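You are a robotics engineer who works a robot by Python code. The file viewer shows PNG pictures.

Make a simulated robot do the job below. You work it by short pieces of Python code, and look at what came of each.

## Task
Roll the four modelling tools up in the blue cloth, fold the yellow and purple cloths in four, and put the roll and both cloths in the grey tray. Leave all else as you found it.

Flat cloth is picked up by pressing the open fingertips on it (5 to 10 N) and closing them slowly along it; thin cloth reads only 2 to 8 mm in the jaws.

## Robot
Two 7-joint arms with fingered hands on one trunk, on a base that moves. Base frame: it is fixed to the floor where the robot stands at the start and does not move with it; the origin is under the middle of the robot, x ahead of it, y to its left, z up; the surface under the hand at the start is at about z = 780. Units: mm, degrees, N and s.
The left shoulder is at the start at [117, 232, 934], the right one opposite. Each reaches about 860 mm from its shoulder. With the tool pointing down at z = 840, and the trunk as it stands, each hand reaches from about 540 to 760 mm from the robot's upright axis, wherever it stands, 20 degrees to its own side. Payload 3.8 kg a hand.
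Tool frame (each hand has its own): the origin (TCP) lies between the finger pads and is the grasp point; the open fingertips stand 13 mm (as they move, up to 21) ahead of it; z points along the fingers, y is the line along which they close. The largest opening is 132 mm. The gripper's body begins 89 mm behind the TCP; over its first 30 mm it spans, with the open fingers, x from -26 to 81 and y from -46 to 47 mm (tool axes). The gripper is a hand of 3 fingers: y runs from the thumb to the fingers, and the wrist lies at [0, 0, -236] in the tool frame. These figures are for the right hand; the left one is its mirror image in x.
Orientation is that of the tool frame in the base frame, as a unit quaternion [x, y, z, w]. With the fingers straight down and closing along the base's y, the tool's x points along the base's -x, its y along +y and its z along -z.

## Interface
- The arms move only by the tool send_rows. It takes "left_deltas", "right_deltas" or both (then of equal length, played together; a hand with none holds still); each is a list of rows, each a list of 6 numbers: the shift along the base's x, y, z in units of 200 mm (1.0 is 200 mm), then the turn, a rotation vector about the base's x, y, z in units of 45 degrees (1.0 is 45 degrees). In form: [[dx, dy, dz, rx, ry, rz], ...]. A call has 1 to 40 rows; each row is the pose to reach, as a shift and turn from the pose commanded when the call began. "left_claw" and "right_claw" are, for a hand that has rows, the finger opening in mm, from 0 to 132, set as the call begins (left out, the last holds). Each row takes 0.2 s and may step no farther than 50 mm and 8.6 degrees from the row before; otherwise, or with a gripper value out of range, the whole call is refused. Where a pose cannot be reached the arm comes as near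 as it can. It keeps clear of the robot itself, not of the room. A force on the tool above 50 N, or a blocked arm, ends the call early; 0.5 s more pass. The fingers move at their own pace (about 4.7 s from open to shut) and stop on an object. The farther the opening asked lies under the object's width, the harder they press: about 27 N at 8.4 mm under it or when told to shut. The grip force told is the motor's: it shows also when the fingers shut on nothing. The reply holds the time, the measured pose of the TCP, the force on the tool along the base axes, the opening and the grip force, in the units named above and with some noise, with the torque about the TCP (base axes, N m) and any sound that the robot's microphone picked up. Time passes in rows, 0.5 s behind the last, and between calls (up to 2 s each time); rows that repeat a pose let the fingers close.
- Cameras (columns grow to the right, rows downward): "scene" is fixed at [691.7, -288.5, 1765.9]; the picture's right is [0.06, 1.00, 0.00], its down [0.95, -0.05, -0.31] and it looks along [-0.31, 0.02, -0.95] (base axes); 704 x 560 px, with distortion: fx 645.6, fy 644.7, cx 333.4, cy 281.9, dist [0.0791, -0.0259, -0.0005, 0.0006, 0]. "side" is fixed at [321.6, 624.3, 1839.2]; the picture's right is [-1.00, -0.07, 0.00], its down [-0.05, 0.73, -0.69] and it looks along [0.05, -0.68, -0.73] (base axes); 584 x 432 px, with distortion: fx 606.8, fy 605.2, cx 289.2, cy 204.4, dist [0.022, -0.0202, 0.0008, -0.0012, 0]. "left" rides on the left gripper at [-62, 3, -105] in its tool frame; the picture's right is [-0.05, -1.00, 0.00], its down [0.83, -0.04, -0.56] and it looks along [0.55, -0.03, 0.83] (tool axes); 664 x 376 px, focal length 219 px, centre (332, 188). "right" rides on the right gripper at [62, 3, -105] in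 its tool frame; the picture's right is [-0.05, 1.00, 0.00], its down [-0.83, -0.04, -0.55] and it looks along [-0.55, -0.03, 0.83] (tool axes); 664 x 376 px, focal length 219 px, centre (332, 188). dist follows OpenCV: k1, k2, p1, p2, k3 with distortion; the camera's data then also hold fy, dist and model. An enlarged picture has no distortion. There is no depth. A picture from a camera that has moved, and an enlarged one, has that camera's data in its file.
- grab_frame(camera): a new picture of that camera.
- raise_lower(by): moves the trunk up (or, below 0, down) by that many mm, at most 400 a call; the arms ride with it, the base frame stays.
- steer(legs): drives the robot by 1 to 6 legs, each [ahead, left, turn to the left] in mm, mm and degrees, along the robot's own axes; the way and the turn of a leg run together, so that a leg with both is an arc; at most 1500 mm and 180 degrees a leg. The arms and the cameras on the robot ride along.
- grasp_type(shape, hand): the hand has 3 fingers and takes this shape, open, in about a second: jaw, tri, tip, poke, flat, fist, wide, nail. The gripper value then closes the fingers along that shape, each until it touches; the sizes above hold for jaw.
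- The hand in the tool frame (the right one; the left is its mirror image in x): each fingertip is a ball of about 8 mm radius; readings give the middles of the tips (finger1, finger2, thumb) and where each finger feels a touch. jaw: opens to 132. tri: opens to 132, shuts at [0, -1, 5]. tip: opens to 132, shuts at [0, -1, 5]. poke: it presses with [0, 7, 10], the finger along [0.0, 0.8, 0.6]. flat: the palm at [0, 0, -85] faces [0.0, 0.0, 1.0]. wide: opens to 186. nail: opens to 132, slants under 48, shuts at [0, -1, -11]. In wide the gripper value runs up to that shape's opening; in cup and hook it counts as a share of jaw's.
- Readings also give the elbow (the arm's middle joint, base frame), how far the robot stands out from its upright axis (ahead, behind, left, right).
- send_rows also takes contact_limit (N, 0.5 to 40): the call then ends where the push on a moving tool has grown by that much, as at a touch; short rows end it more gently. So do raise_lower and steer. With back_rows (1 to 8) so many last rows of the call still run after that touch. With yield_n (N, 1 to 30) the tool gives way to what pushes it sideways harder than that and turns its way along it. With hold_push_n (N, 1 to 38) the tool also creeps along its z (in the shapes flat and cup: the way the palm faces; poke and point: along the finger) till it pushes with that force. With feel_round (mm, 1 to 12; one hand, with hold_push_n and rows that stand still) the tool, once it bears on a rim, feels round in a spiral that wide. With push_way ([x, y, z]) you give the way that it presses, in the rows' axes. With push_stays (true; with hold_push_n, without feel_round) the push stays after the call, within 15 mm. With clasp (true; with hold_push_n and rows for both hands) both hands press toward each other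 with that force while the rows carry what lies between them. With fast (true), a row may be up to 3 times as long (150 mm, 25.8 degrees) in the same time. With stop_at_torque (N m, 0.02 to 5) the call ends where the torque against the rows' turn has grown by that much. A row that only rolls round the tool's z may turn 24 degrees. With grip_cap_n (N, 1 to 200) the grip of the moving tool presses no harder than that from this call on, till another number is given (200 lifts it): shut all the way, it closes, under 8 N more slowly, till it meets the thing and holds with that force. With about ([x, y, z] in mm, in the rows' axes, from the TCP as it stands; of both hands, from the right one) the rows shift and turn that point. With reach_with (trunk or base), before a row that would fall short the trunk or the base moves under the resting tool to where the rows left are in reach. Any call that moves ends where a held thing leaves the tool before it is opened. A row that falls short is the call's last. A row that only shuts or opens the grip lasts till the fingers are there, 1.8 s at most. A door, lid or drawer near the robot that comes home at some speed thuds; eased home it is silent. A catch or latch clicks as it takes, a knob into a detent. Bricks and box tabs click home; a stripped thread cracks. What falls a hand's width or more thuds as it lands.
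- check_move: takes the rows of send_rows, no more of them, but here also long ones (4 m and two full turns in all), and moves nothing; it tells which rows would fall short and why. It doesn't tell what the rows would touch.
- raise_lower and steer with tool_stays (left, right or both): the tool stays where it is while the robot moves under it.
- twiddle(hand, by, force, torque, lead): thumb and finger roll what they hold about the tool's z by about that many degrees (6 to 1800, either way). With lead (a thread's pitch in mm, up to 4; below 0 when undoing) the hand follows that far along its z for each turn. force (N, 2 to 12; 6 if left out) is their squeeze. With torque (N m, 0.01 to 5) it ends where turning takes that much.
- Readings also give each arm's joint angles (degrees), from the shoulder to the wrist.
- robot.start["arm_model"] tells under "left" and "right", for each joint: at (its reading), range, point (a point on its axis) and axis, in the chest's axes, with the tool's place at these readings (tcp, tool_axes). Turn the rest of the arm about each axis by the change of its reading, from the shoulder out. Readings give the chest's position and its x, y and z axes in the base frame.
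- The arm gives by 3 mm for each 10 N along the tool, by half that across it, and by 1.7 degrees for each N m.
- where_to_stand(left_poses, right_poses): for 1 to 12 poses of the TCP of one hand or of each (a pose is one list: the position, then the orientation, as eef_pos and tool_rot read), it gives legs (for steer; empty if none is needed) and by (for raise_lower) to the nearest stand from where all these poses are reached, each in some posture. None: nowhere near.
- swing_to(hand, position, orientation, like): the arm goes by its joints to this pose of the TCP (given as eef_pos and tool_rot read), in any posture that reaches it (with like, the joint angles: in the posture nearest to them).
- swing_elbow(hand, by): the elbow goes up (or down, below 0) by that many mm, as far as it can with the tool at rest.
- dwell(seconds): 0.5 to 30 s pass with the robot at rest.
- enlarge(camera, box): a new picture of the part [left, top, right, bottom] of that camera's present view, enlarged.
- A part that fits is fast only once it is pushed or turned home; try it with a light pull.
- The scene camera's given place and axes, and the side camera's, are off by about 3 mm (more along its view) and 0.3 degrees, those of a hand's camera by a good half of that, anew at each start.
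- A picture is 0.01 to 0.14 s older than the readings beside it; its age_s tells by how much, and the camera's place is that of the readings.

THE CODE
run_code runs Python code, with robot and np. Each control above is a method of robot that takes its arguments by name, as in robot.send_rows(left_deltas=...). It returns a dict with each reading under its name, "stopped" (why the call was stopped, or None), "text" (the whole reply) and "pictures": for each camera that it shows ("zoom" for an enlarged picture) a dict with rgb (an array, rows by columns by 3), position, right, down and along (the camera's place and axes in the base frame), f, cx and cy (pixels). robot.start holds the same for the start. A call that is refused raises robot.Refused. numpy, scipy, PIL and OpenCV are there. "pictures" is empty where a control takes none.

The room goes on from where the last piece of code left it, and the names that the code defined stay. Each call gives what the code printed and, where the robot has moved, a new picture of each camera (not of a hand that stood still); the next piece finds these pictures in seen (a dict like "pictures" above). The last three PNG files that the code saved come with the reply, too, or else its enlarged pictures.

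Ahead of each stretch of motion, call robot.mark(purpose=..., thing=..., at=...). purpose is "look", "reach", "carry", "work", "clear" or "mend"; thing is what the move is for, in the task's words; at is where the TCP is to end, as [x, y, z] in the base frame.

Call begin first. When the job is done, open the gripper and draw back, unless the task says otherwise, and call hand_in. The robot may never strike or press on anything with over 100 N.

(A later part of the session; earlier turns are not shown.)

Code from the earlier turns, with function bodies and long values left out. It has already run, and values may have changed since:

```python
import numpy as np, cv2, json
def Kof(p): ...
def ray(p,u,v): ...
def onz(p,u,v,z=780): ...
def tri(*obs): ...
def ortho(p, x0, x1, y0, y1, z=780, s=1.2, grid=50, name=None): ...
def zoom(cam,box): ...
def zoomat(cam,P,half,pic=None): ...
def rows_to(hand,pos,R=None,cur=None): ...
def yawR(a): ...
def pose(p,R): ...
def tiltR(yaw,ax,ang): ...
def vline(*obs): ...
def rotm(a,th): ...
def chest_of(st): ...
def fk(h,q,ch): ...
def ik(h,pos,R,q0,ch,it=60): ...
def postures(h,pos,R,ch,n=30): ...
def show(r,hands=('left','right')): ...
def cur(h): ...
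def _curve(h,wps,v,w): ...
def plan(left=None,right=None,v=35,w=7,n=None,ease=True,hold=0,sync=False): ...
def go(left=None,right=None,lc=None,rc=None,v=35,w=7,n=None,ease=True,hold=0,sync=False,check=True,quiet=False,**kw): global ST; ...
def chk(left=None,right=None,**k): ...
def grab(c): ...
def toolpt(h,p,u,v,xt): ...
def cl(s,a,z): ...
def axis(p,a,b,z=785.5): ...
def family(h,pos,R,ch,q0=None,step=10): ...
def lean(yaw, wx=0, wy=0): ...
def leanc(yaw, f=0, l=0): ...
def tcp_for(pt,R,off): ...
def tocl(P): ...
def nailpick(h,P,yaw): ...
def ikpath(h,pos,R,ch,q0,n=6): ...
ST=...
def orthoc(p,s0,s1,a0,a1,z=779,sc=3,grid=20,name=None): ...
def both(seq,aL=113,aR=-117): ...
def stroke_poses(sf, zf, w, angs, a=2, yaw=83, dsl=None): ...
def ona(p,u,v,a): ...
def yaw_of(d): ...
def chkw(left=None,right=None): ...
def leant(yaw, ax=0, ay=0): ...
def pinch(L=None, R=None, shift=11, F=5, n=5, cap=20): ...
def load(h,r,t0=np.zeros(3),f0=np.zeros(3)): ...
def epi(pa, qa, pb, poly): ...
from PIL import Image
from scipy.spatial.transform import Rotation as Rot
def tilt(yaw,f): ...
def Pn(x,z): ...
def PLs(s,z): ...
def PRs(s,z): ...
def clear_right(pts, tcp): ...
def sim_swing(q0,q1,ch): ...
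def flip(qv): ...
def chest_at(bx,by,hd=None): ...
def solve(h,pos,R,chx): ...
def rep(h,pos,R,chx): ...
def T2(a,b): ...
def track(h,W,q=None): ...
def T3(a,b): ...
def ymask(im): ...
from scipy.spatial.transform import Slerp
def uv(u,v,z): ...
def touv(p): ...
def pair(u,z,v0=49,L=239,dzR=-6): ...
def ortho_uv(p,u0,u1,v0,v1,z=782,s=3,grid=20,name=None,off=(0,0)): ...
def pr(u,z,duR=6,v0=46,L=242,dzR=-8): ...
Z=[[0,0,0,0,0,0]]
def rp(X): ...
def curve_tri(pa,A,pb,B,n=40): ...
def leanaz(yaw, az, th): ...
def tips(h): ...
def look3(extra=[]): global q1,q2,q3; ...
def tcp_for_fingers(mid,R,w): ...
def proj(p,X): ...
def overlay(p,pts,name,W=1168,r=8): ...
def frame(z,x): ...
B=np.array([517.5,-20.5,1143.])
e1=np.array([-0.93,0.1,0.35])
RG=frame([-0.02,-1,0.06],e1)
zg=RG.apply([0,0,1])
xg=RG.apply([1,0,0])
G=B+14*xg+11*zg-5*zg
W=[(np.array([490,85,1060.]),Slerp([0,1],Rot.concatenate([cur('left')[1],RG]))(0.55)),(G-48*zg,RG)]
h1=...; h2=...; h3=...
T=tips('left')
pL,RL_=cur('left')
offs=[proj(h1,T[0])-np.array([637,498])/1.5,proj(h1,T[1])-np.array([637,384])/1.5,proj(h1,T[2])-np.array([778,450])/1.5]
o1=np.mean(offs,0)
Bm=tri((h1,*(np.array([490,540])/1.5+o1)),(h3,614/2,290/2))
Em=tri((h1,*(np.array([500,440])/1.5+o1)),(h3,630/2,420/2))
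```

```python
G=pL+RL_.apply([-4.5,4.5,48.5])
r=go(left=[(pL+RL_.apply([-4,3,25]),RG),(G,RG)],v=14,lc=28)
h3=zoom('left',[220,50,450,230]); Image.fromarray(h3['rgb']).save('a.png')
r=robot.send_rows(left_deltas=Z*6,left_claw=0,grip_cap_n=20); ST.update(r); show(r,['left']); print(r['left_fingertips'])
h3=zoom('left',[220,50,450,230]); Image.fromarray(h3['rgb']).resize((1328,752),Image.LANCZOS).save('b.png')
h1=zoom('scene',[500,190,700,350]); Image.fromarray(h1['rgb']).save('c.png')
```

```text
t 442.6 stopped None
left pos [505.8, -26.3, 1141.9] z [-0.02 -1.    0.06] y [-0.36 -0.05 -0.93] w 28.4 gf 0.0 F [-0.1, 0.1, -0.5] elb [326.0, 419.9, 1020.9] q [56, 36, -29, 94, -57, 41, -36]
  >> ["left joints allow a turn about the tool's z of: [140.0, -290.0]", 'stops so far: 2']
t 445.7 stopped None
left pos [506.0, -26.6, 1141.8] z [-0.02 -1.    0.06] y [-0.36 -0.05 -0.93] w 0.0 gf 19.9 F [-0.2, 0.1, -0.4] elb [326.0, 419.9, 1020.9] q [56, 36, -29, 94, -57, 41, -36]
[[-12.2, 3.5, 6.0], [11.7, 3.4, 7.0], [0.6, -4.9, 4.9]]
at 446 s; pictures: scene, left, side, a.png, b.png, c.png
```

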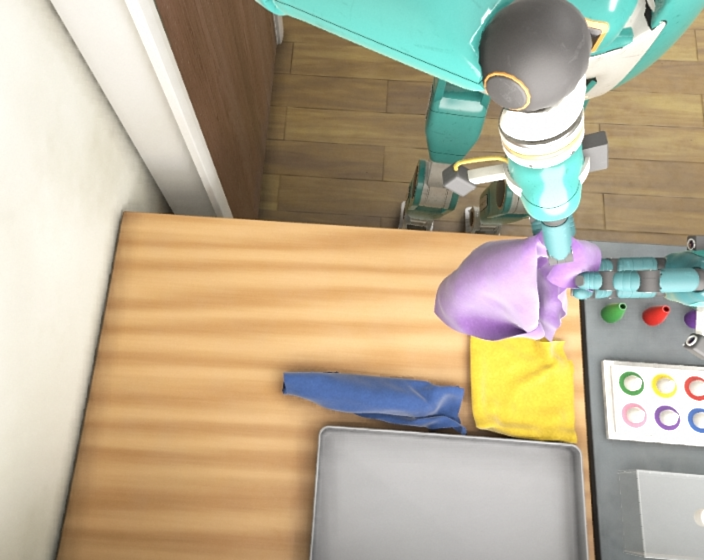

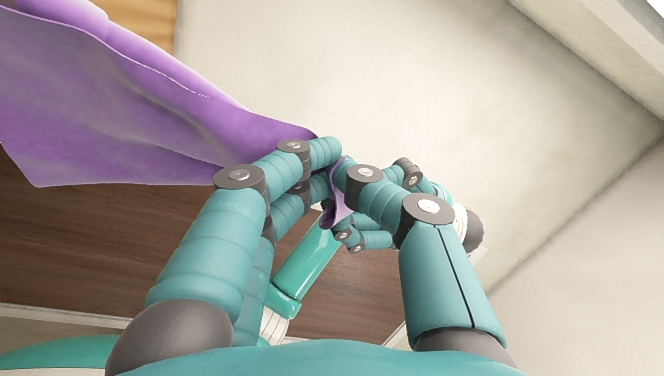

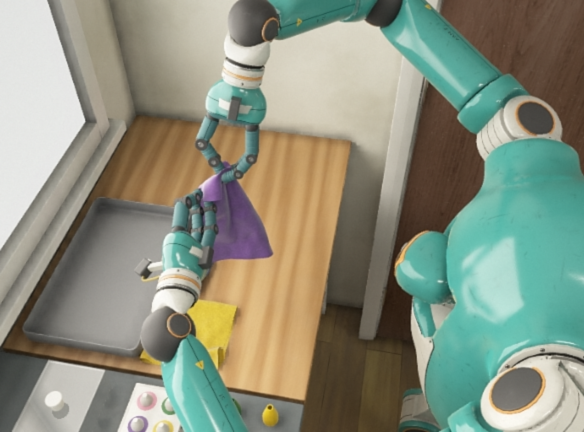

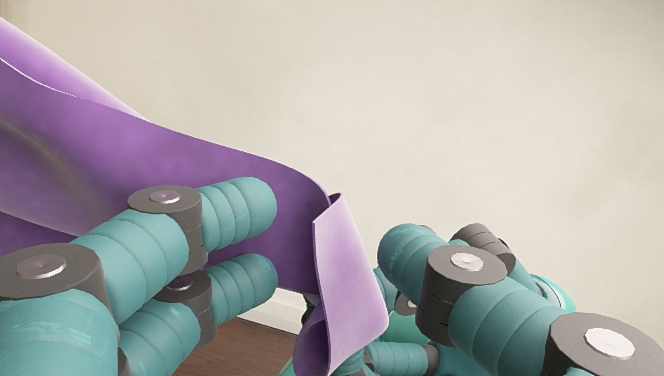

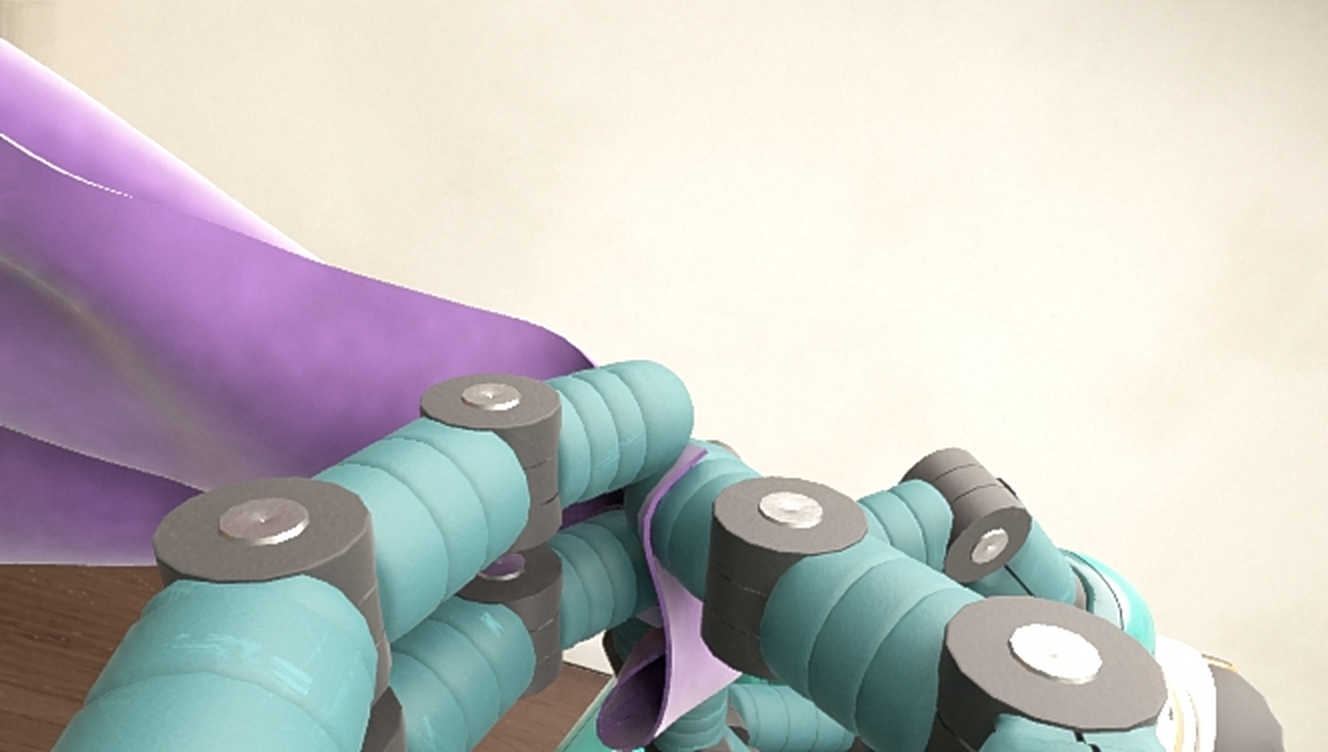

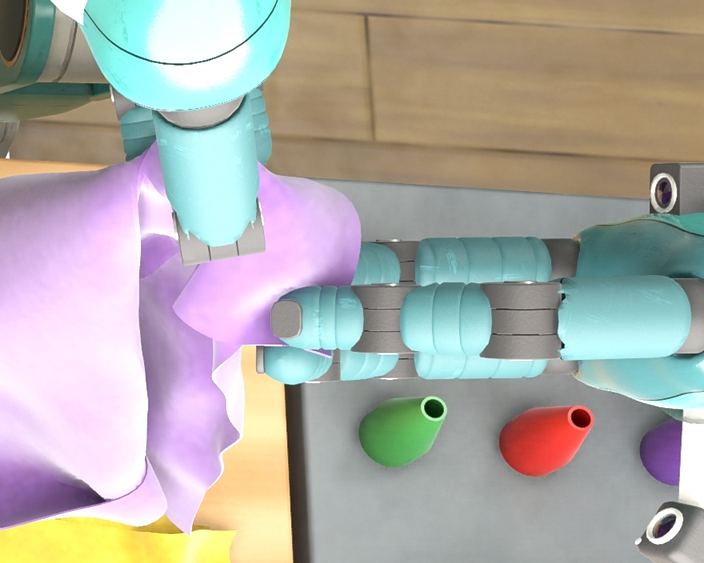

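```python
pL,RL_=cur('left'); pR,RR_=cur('right')
d=np.array([-30,35,70.])
Wl0=[(pL+d,RL_)]; Wr0=[(pR+d,RR_)]
RLh=lean(83,0,22)
sl=Slerp([0,1],Rot.concatenate([RL_,RLh]))
Wl1=[(pL+d+[0,8,4],RL_),(np.array([468,40,1228.]),sl(0.3)),(np.array([458,60,1235.]),sl(0.7)),(np.array([455,65,1235.]),RLh)]
RW=lean(90,0,-60)
Wr1=[(pR+d+[-3,-14,14],RR_),(np.array([455,-95,1225.]),lean(88,-8,-28)),(np.array([480,-115,1080.]),lean(90,0,-48)),(np.array([480,-100,965.]),RW)]
track('left',Wl0+Wl1); track('right',Wr0+Wr1); chkw(Wl0+Wl1,Wr0+Wr1)
```

```text
l [ 476.    8. 1212.] err 0.0 [58, 46, -26, 105, -56, 38, -23] elb [ 328.  462. 1060.] 
l [ 476.   16. 1216.] err 0.0 [58, 47, -25, 105, -56, 39, -23] elb [ 326.  467. 1062.] 
l [ 468.   40. 1228.] err 0.0 [78, 68, -42, 113, -65, 37, 20] elb [ 319.  520. 1197.] 
l [ 458.   60. 1235.] err 0.0 [104, 67, -56, 105, -65, 66, 54] elb [ 328.  479. 1294.] 
l [ 455.   65. 1235.] err 0.0 [117, 55, -65, 87, -59, 90, 66] elb [ 344.  406. 1337.] 
r [ 440.  -25. 1244.] err 0.0 [121, 60, -70, 92, -60, 84, 60] elb [ 221. -327. 1356.] clr 159
r [ 437.  -39. 1258.] err 0.0 [122, 61, -69, 91, -59, 87, 58] elb [ 214. -333. 1360.] clr 151
r [ 455.  -95. 1225.] err 0.0 [112, 68, -68, 88, -54, 85, 46] elb [ 201. -372. 1321.] clr 110
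r [ 480. -115. 1080.] err 0.0 [86, 67, -65, 84, -42, 73, 22] elb [ 204. -403. 1216.] clr 84
r [ 480. -100.  965.] err 0.0 [69, 61, -63, 80, -37, 65, 5] elb [ 201. -401. 1130.] clr 84
every row is in reach
at 446 s; pictures: scene, side
```

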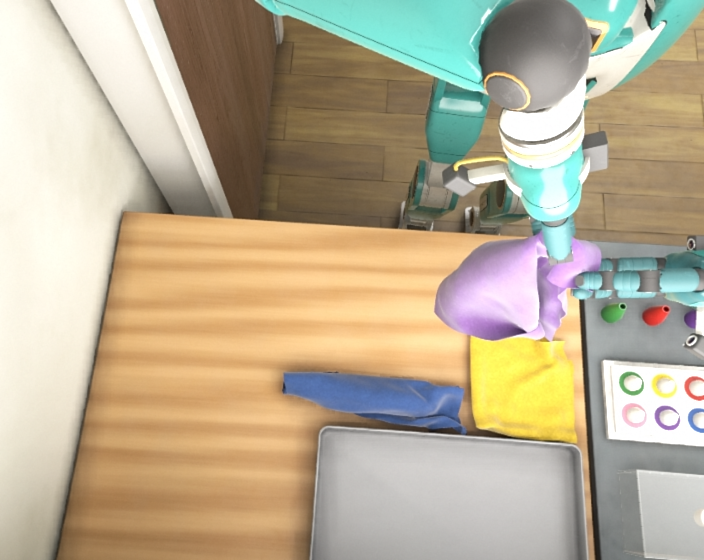

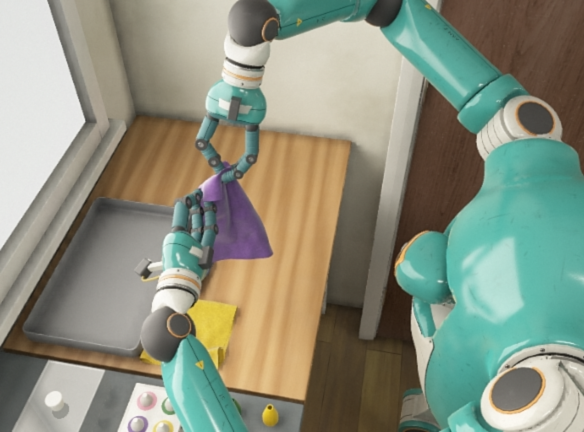

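```python
RW=lean(90,0,-52)
Wr1=[(np.array([465,-90,1230.]),lean(88,-8,-26)),(np.array([500,-105,1090.]),lean(90,0,-42)),(np.array([505,-95,985.]),RW)]
Wl1=Wl1[1:]
track('right',Wr0+Wr1)
robot.mark(purpose='carry',thing='purple cloth',at=[455.,65.,1235.])
go(left=Wl0,right=Wr0,v=25,sync=True)
go(right=[(pR+d+[-3,-12,12],RR_)],rc=36,n=4)
go(left=Wl1,right=Wr1,v=28,w=7,sync=True)
```

```text
r [ 440.  -25. 1244.] err 0.0 [121, 60, -70, 92, -60, 84, 60] elb [ 221. -327. 1356.] clr 159
r [ 465.  -90. 1230.] err 0.0 [114, 65, -68, 85, -55, 86, 46] elb [ 211. -359. 1327.] clr 126
r [ 500. -105. 1090.] err 0.0 [92, 62, -67, 79, -47, 76, 26] elb [ 227. -380. 1230.] clr 116
r [505. -95. 985.] err 0.0 [77, 58, -66, 76, -44, 67, 13] elb [ 225. -383. 1156.] clr 113
t 447.3 stopped None
left pos [476.0, 8.1, 1212.1] z [-0.02 -1.    0.06] y [-0.36 -0.05 -0.93] w 0.0 gf 19.9 F [0.1, -0.1, -0.7] elb [328.1, 462.1, 1061.0] q [58, 46, -26, 105, -56, 38, -23]
right pos [440.1, -25.1, 1244.8] z [ 0.2   0.34 -0.92] y [-0.98  0.07 -0.19] w 4.7 gf 20.1 F [-0.1, -0.1, -0.6] elb [222.1, -327.1, 1355.0] q [121, 59, -69, 92, -60, 85, 60]
  >> ["left joints allow a turn about the tool's z of: [160.0, -290.0]", "right joints allow a turn about the tool's z of: [120.0, -240.0]", 'stops so far: 2']
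t 448.6 stopped None
right pos [437.6, -36.6, 1255.7] z [ 0.2   0.34 -0.92] y [-0.98  0.07 -0.19] w 36.0 gf 0.1 F [-0.2, 0.0, -0.1] elb [216.1, -331.8, 1357.1] q [121, 61, -69, 91, -59, 86, 59]
  >> ["right joints allow a turn about the tool's z of: [120.0, -240.0]", 'stops so far: 2']
t 452.1 stopped None
left pos [454.8, 65.0, 1235.0] z [ 0.01 -0.38 -0.93] y [-0.99  0.11 -0.05] w 0.0 gf 19.7 F [0.0, -0.2, -0.5] elb [345.0, 405.9, 1334.2] q [116, 55, -64, 87, -60, 90, 66]
right pos [504.4, -95.0, 985.2] z [ 0.    0.79 -0.62] y [-1.  0.  0.] w 36.0 gf 0.1 F [-0.1, 0.1, 0.0] elb [224.0, -384.0, 1157.0] q [77, 58, -66, 77, -44, 67, 13]
  >> ["left joints allow a turn about the tool's z of: [240.0, -150.0]", "right joints allow a turn about the tool's z of: [200.0, -190.0]", 'stops so far: 2']
at 452 s; pictures: scene, right, left, side
```

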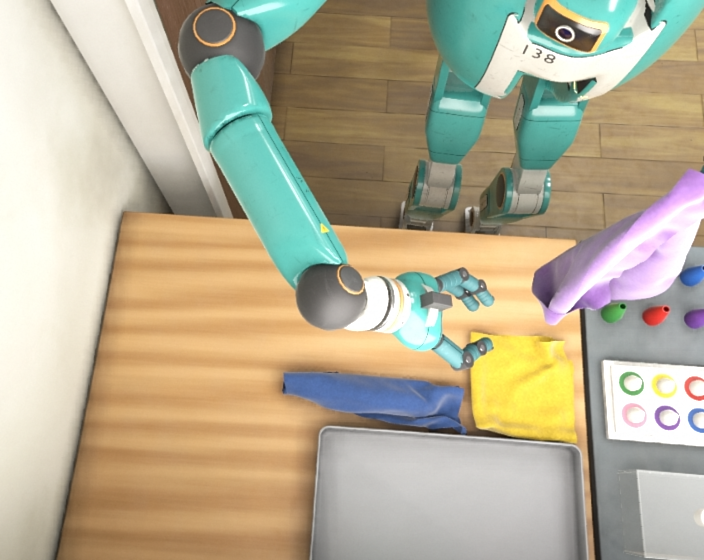

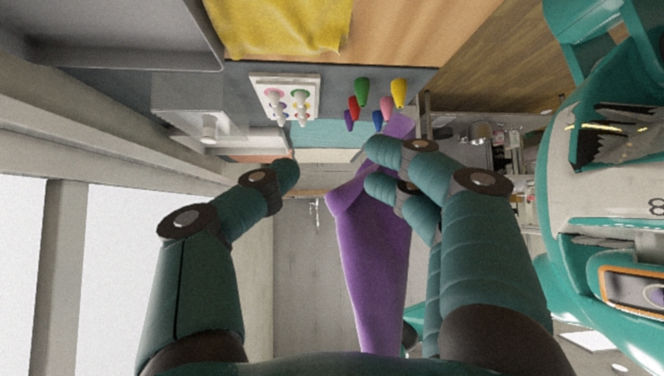

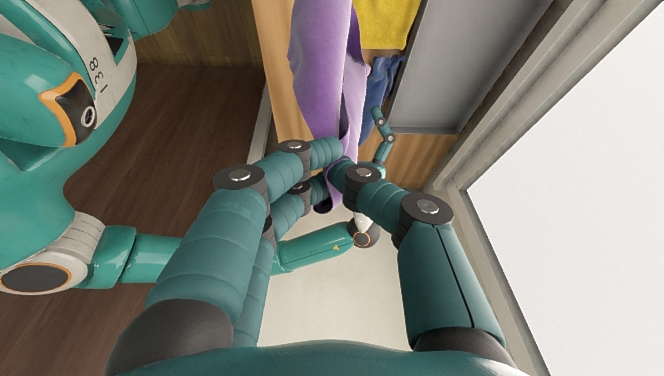

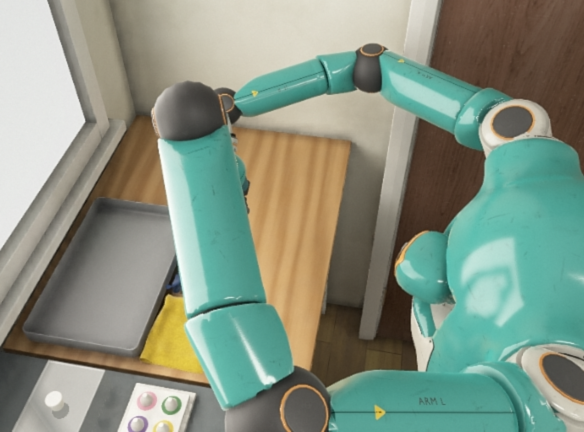

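```python
h1=zoom('scene',[500,160,704,350]); h3=zoom('left',[230,0,450,240]); h4=zoom('right',[250,70,470,376])
Image.fromarray(h1['rgb']).resize((1056,844),Image.LANCZOS).save('a.png')
Image.fromarray(h3['rgb']).resize((1328,752),Image.LANCZOS).save('b.png'); Image.fromarray(h4['rgb']).resize((1328,752),Image.LANCZOS).save('c.png')
```

```text
at 453 s; pictures: a.png, b.png, c.png
```

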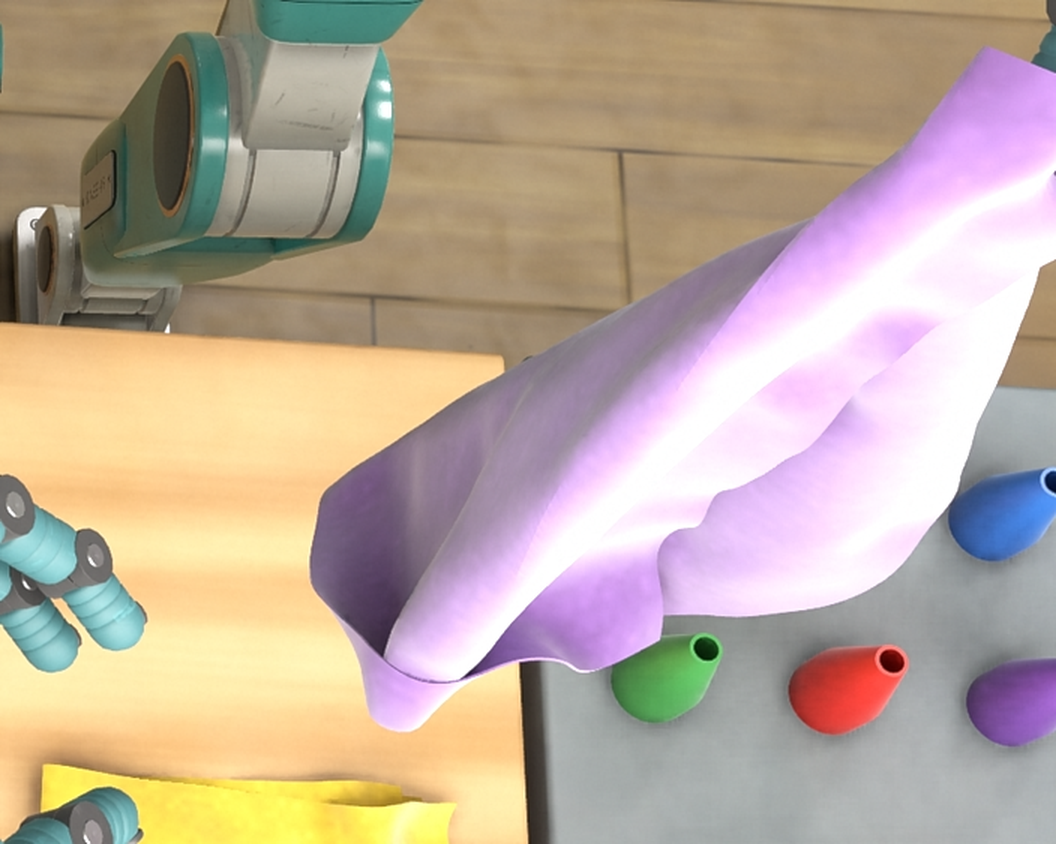

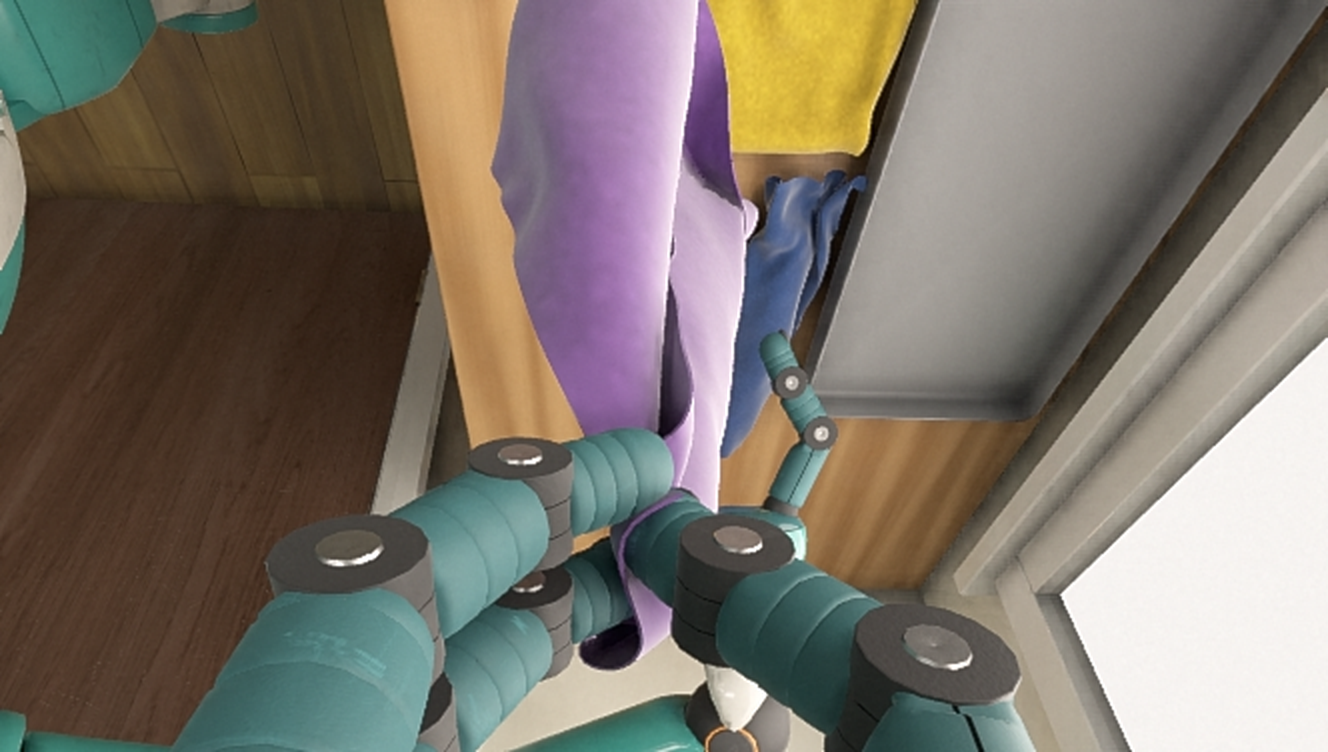

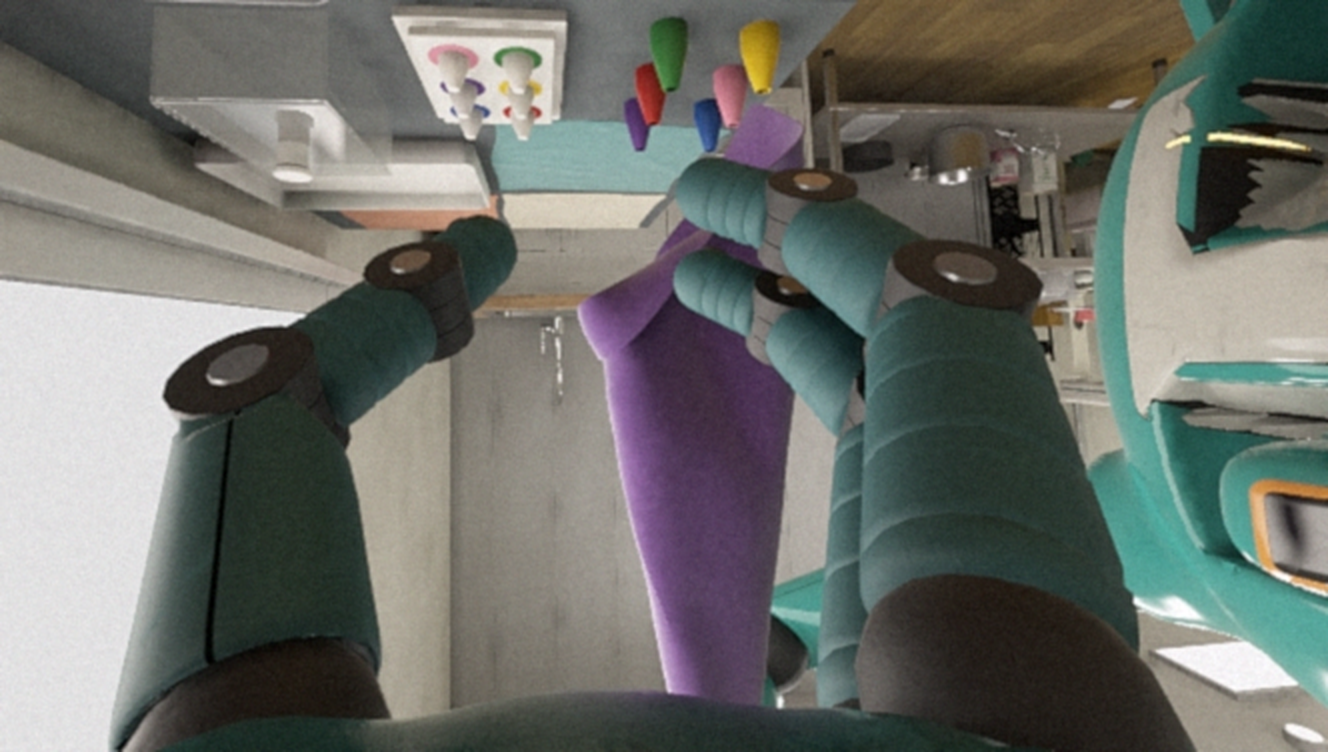

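```python
h1=zoom('scene',[500,160,704,350]); h3=zoom('left',[260,0,400,130]); h4=zoom('right',[300,95,450,235])
def up(p,name,k=2,g=1.0):
    a=(255*(p['rgb']/255.)**g).astype(np.uint8); Image.fromarray(a).resize((int(a.shape[1]*k),int(a.shape[0]*k)),Image.LANCZOS).save(name)
up(h1,'a.png',1.5,2.2); up(h3,'b.png',2,1.3); up(h4,'c.png',2,0.7)
```

```text
at 453 s; pictures: a.png, b.png, c.png
```

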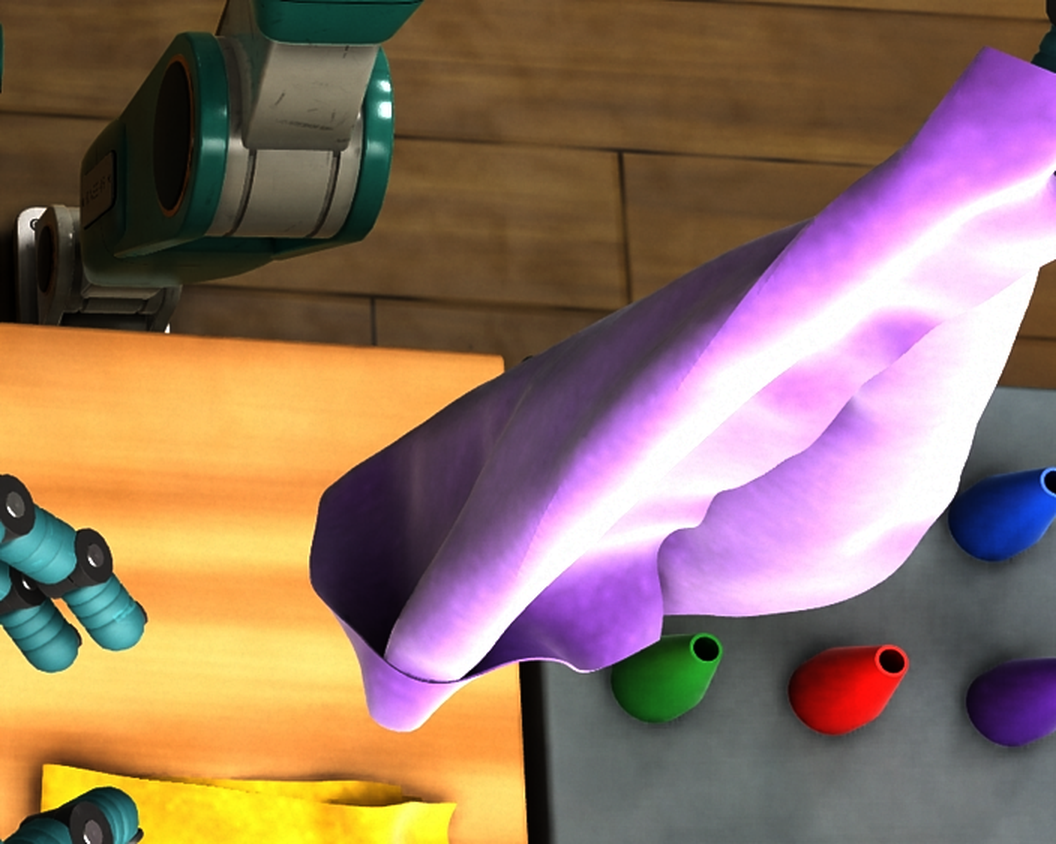

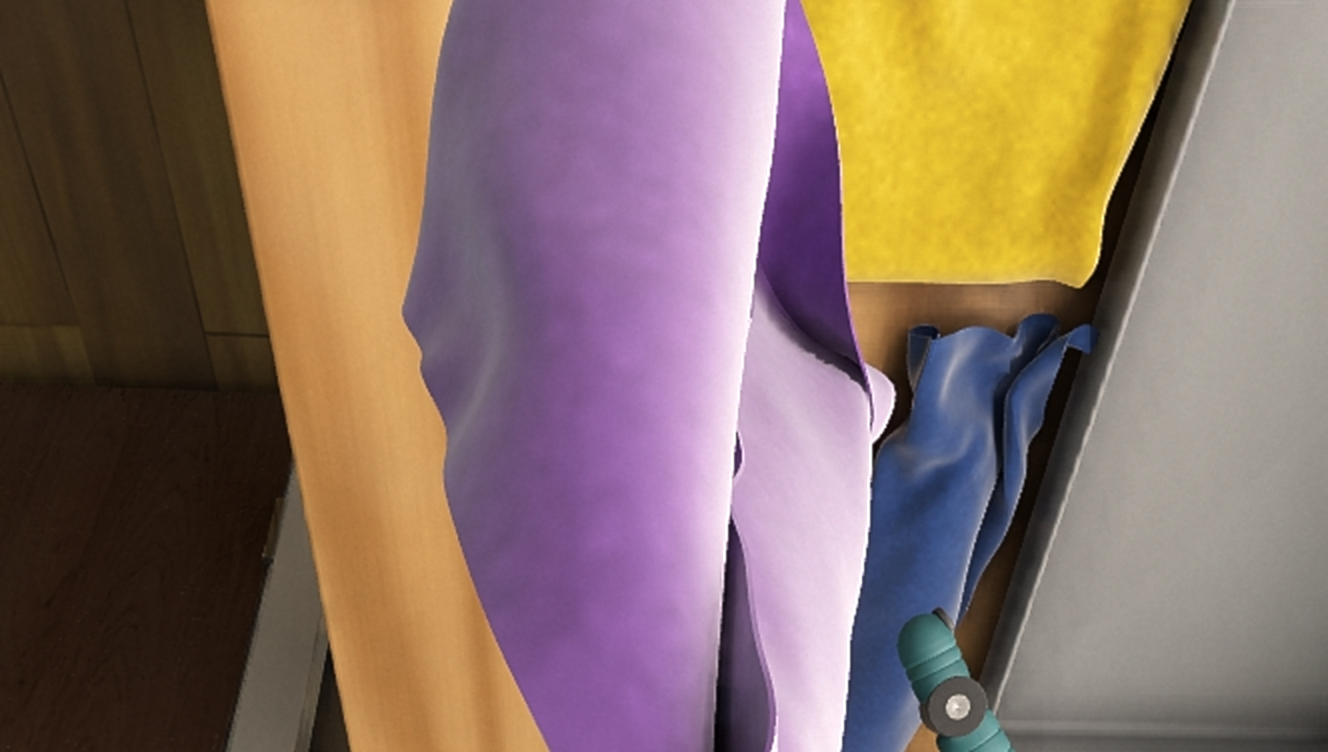

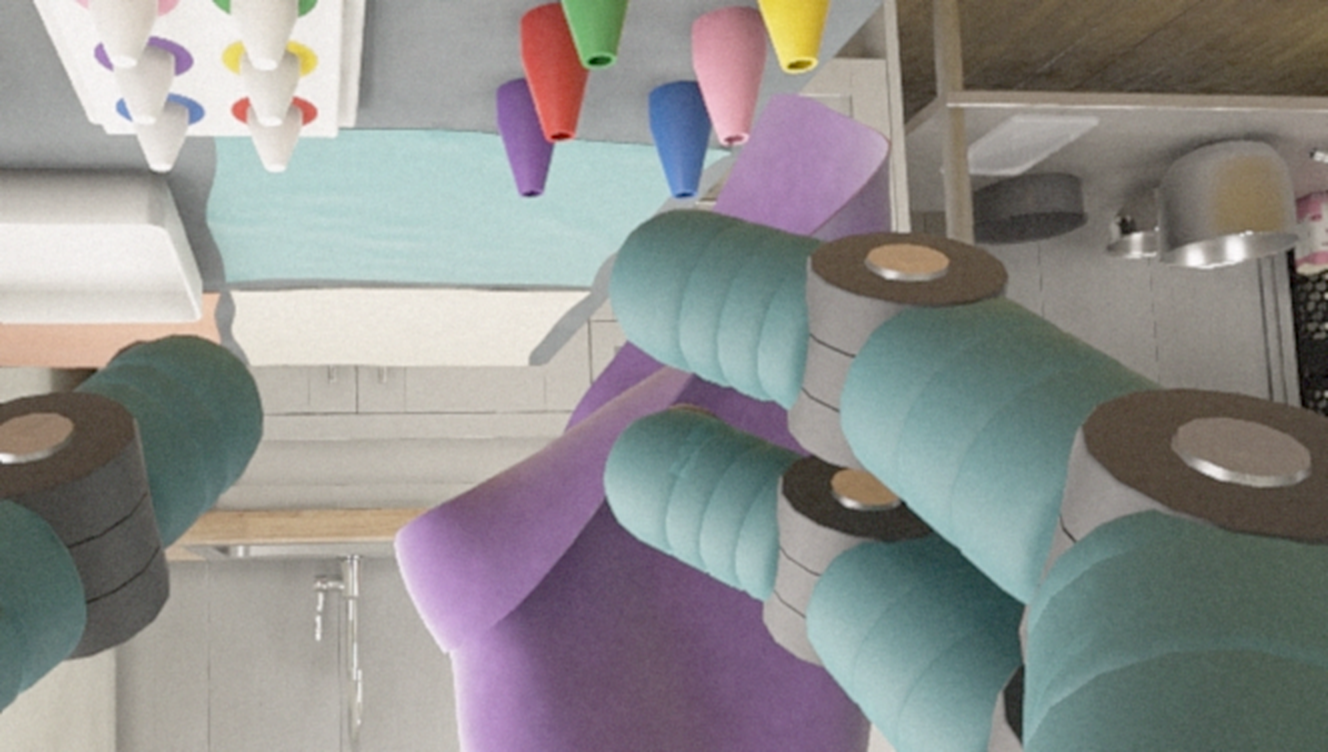

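```python
for z in (1060,1020,990,960,930): 
    X=onz(h3,403/2,313/2,z); print(X.round(0),'dist',np.linalg.norm(X-cur('left')[0]).round(0),'scene',(proj(h1,X)*1.5).round(0),'rightcam',(proj(h4,X)*2).round(0))
print('cuff',tri((h1,400/1.5,730/1.5),(h4,398/2,540/2),(h3,895/2,395/2)))
print('low',tri((h1,322/1.5,497/1.5),(h4,888/2,140/2)),tri((h1,312/1.5,575/1.5),(h4,790/2,95/2)))
for z in (1040,1020,1000,980,960): X=onz(h1,660/1.5,637/1.5,z); print('P2',X.round(0),np.linalg.norm(X-cur('left')[0]).round(0),(proj(h3,X)*2).round(0))
rc_=grab('right'); up(rc_,'a.png',2,0.7)
```

```text
[ 409.   52. 1060.] dist 181.0 scene [654. 280.] rightcam [899. 835.]
[ 401.   34. 1020.] dist 224.0 scene [528. 314.] rightcam [953. 656.]
[395.  21. 990.] dist 256.0 scene [442. 338.] rightcam [998. 507.]
[389.   8. 960.] dist 288.0 scene [362. 359.] rightcam [1047.  344.]
[384.  -5. 930.] dist 321.0 scene [287. 379.] rightcam [1102.  164.]
cuff (array([512.3,  -8.8, 991.6]), [2.1, 1.6, 1.7])
low (array([418.9,   2.8, 920.4]), [0.5, 0.5]) (array([439.6,  -1.4, 912.1]), [2.2, 2.2])
P2 [ 501.   44. 1040.] 202.0 [890. 265.]
P2 [ 496.   53. 1020.] 219.0 [854. 169.]
P2 [ 491.   62. 1000.] 238.0 [819.  77.]
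P2 [486.  72. 980.] 257.0 [785. -13.]
P2 [480.  81. 960.] 277.0 [ 752. -100.]
at 453 s; pictures: a.png
```

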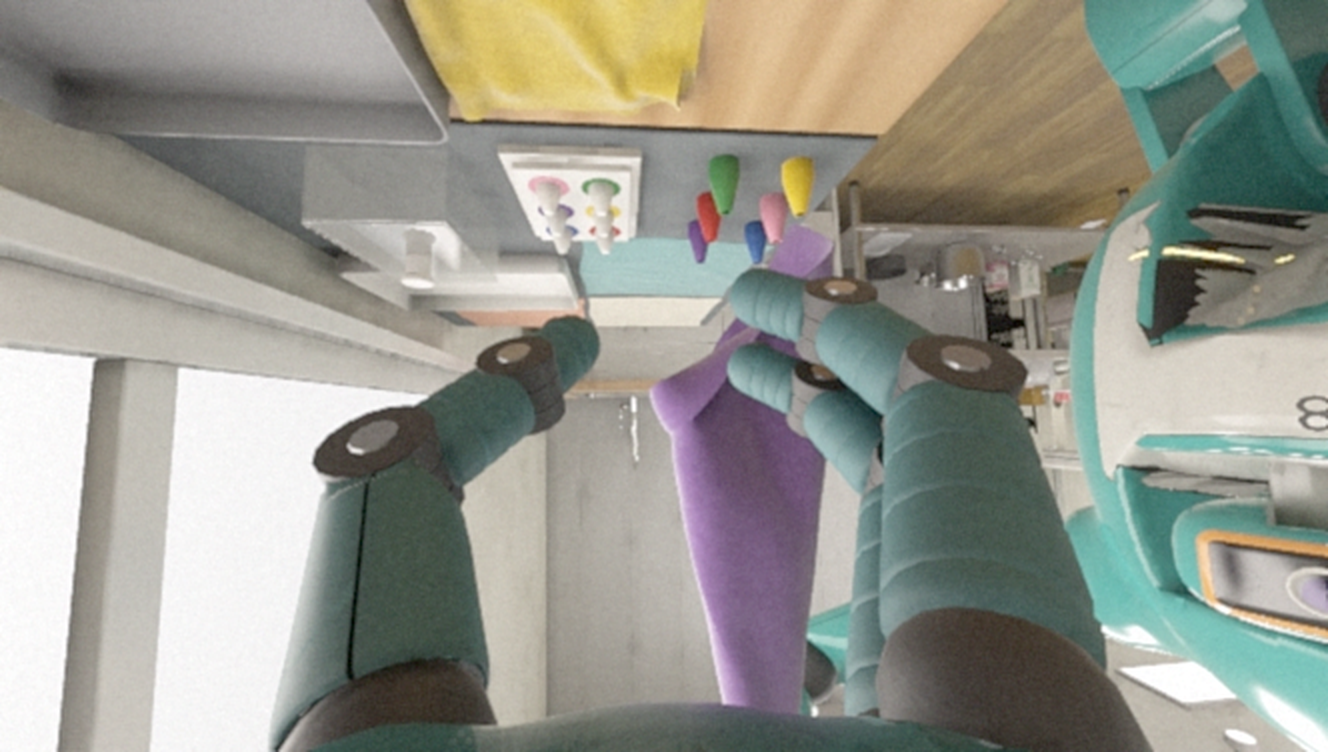

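```python
pL,RL_=cur('left')
RW2=lean(90,0,-62)
Wl=[(pL+[62,0,0],RL_)]; Wr=[(np.array([448,-48,1012.]),RW2)]
track('left',Wl); track('right',Wr)
if chkw(Wl,Wr):
    robot.mark(purpose='reach',thing='purple cloth',at=[455.,25.,1000.])
    go(left=Wl,right=Wr,v=12,sync=True)
```

```text
l [ 517.   65. 1235.] err 0.0 [116, 49, -66, 70, -63, 93, 55] elb [ 356.  375. 1329.] 
r [ 448.  -48. 1012.] err 0.0 [70, 64, -61, 94, -38, 56, 15] elb [ 192. -410. 1146.] clr 72
every row is in reach
t 455.5 stopped None
left pos [517.2, 64.8, 1235.0] z [ 0.01 -0.38 -0.93] y [-0.99  0.11 -0.05] w 0.0 gf 20.2 F [-0.2, 0.0, -0.6] elb [356.0, 373.8, 1328.8] q [116, 49, -65, 70, -63, 94, 56]
right pos [448.0, -47.7, 1012.4] z [ 0.    0.88 -0.47] y [-1.  0. -0.] w 36.0 gf 0.1 F [-0.2, -0.2, -0.2] elb [192.0, -410.0, 1146.0] q [70, 64, -61, 95, -38, 56, 16]
  >> ["left joints allow a turn about the tool's z of: [230.0, -120.0]", "right joints allow a turn about the tool's z of: [210.0, -200.0]", 'stops so far: 2']
at 455 s; pictures: scene, right, left, side
```

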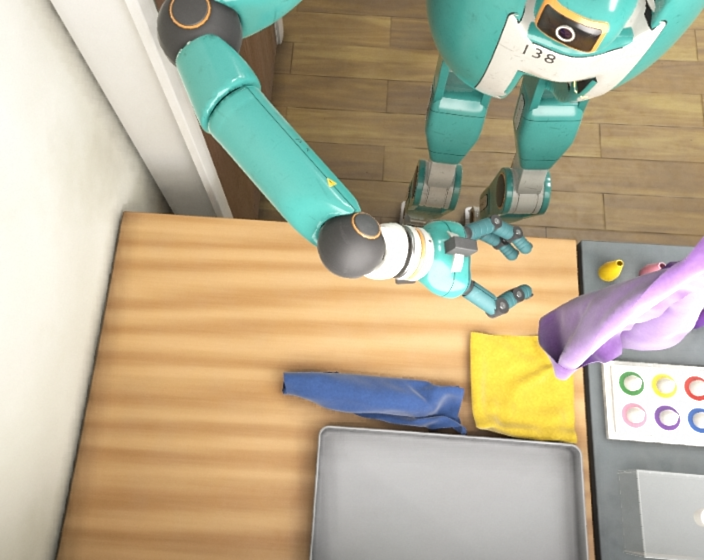

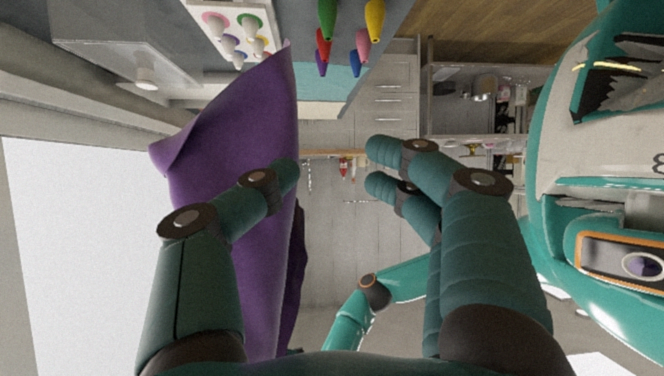

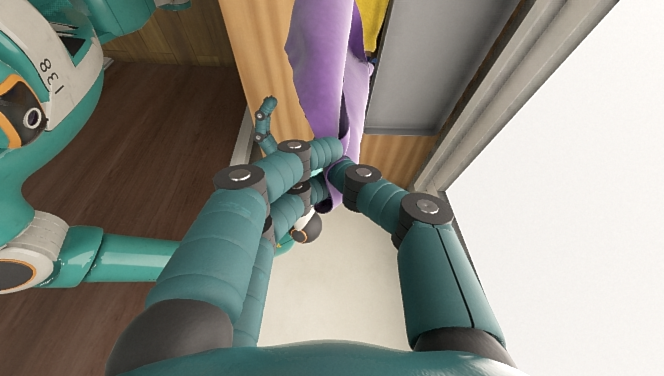

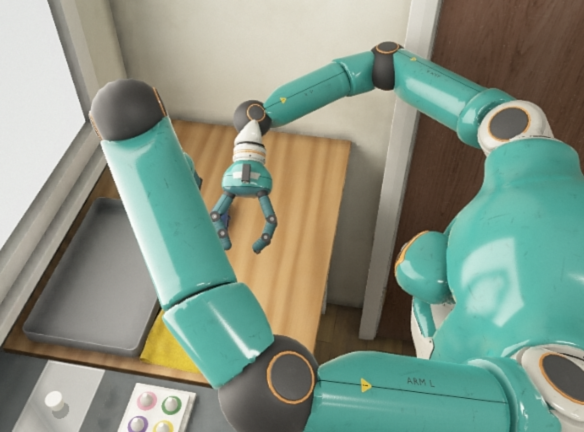

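```python
h1=zoom('scene',[480,220,704,420]); h3=zoom('left',[240,0,400,150]); h4=zoom('right',[220,60,460,280])
up(h1,'a.png',1.5,1.8); up(h3,'b.png',2,1.2); up(h4,'c.png',2,0.7)
```

```text
at 457 s; pictures: a.png, b.png, c.png
```

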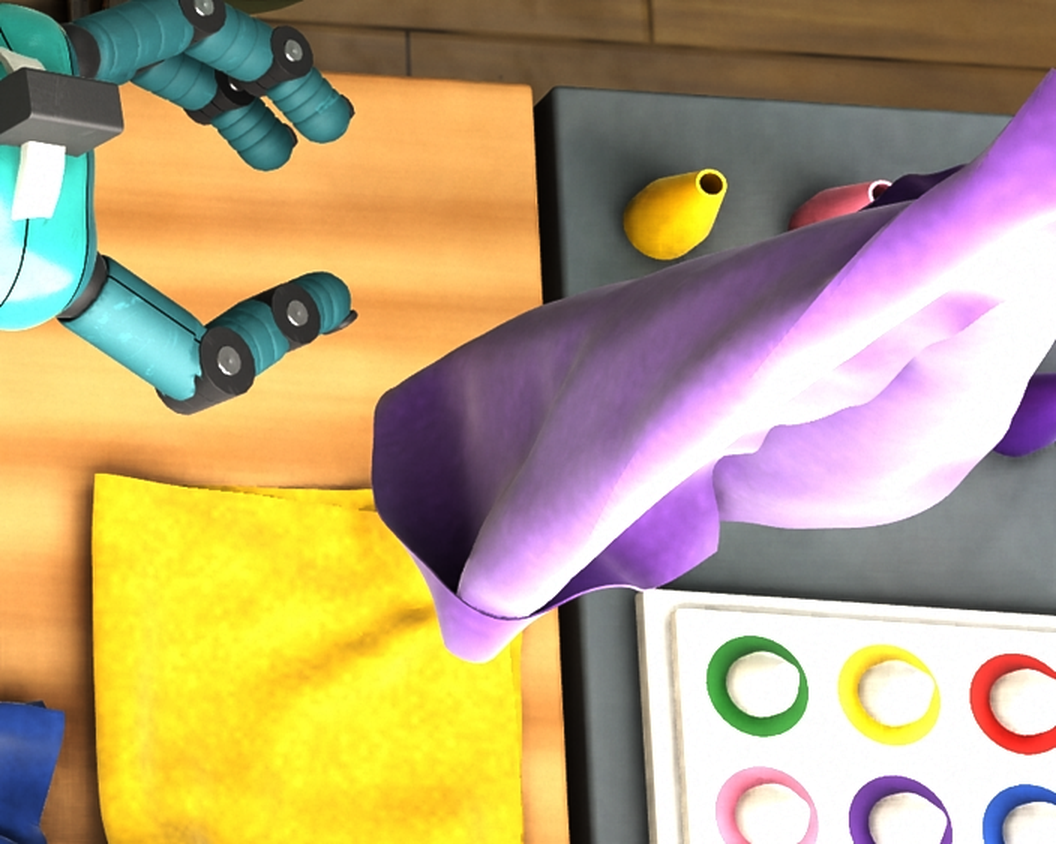

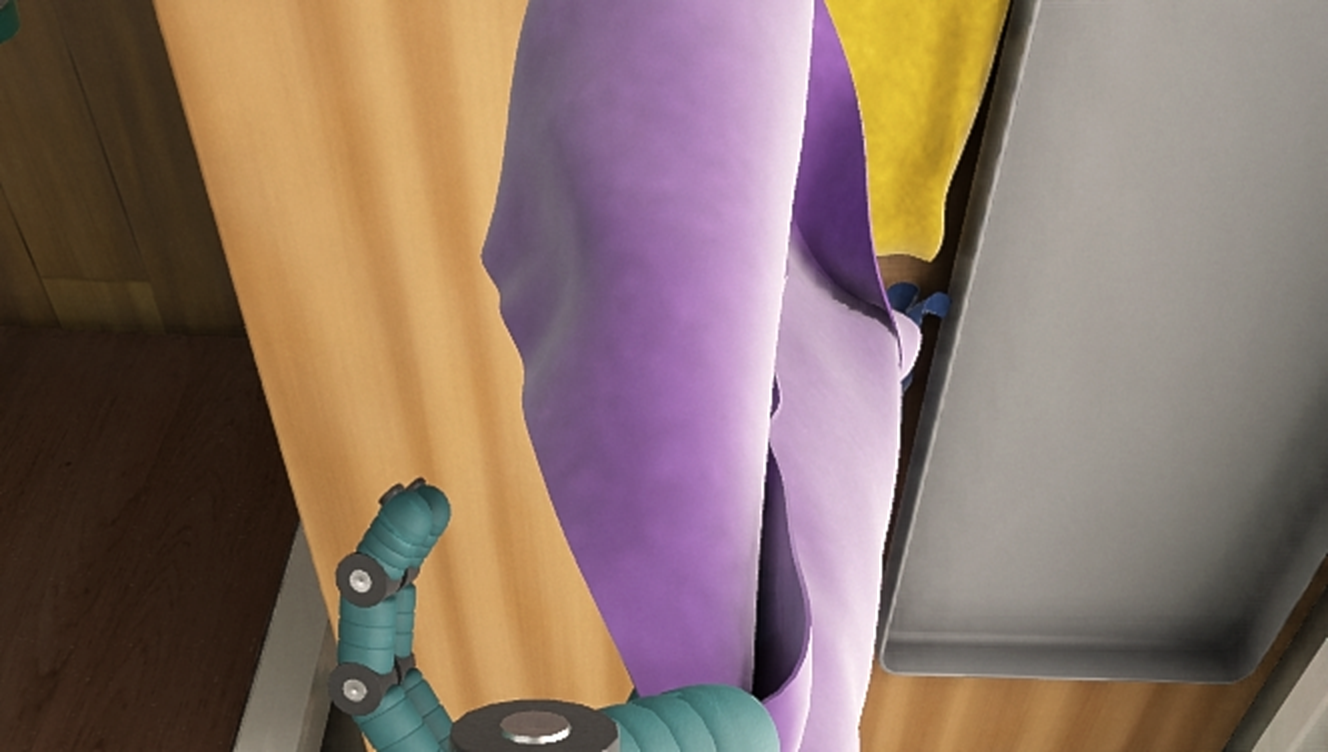

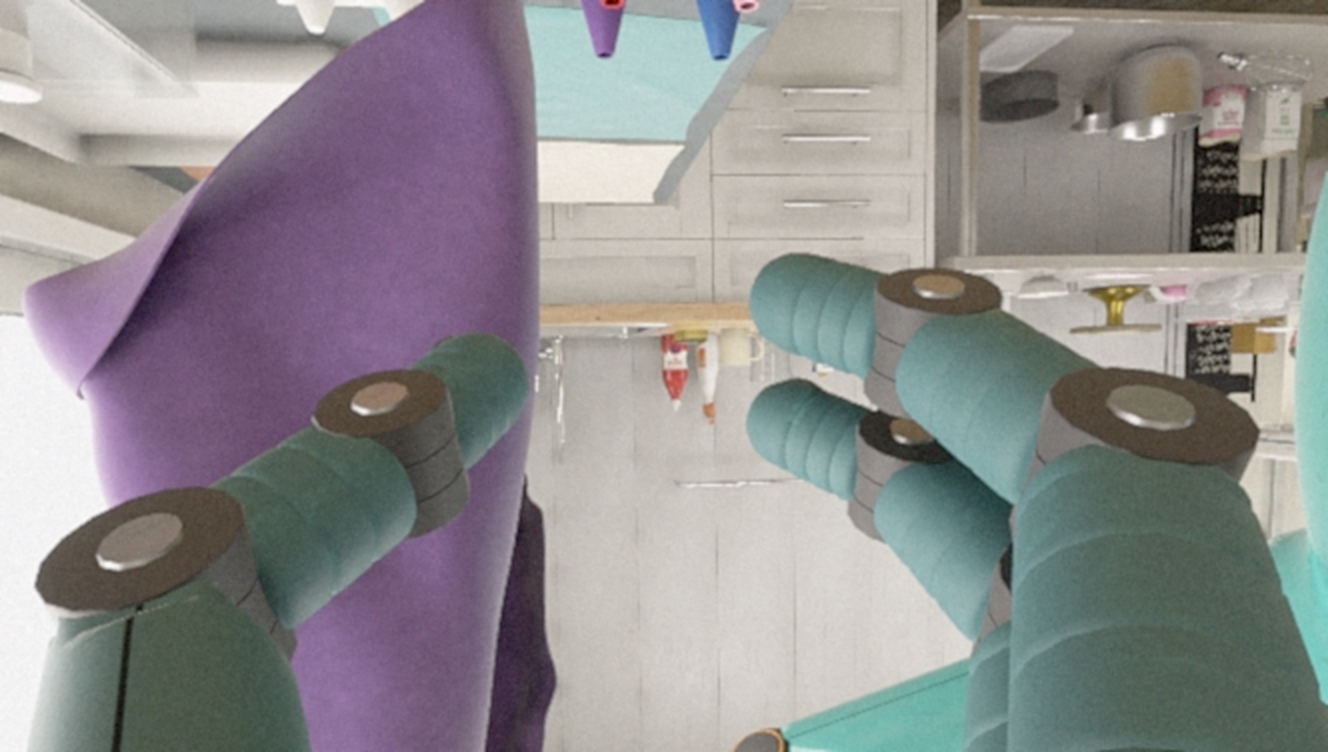

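```python
h4b=zoom('right',[230,170,370,376]); up(h4b,'a.png',2,0.5)
h3b=grab('left'); up(h3b,'b.png',2,1.0)
_=curve_tri(h4,np.array([(525,478),(543,520),(546,600),(555,680),(545,745)])/2,h3,np.array([(530,0),(515,60),(505,150),(483,258),(499,292),(500,310),(524,365),(523,410),(560,520),(635,690)])/2)
print(robot.start['arm_model']['left'].keys() if isinstance(robot.start['arm_model']['left'],dict) else type(robot.start['arm_model']['left']))
print([j['range'] for j in robot.start['arm_model']['left']['joints']])
```

```text
[262. 239.] (array([ 469.7,  -31. , 1028.1]), [0.2, 0.2])
[272. 260.] (array([ 486.5,   90. , 1061.4]), [0.0, 0.0])
[273. 300.] (array([ 487.2,   91.1, 1090.9]), [0.0, 0.0])
[278. 340.] (array([ 484.2,   82.9, 1117.4]), [0.0, 0.0])
[272. 372.] (array([ 492.3,  100.6, 1150.6]), [0.0, 0.0])
dict_keys(['at', 'range', 'point', 'axis', 'slides', 'tcp', 'tool_axes'])
Traceback (most recent call last):
  File "code219", line 5, in <module>
    print([j['range'] for j in robot.start['arm_model']['left']['joints']])
                               ~~~~~~~~~~~~~~~~~~~~~~~~~~~~~~~~^^^^^^^^^^
KeyError: 'joints'
at 458 s; pictures: a.png, b.png
```

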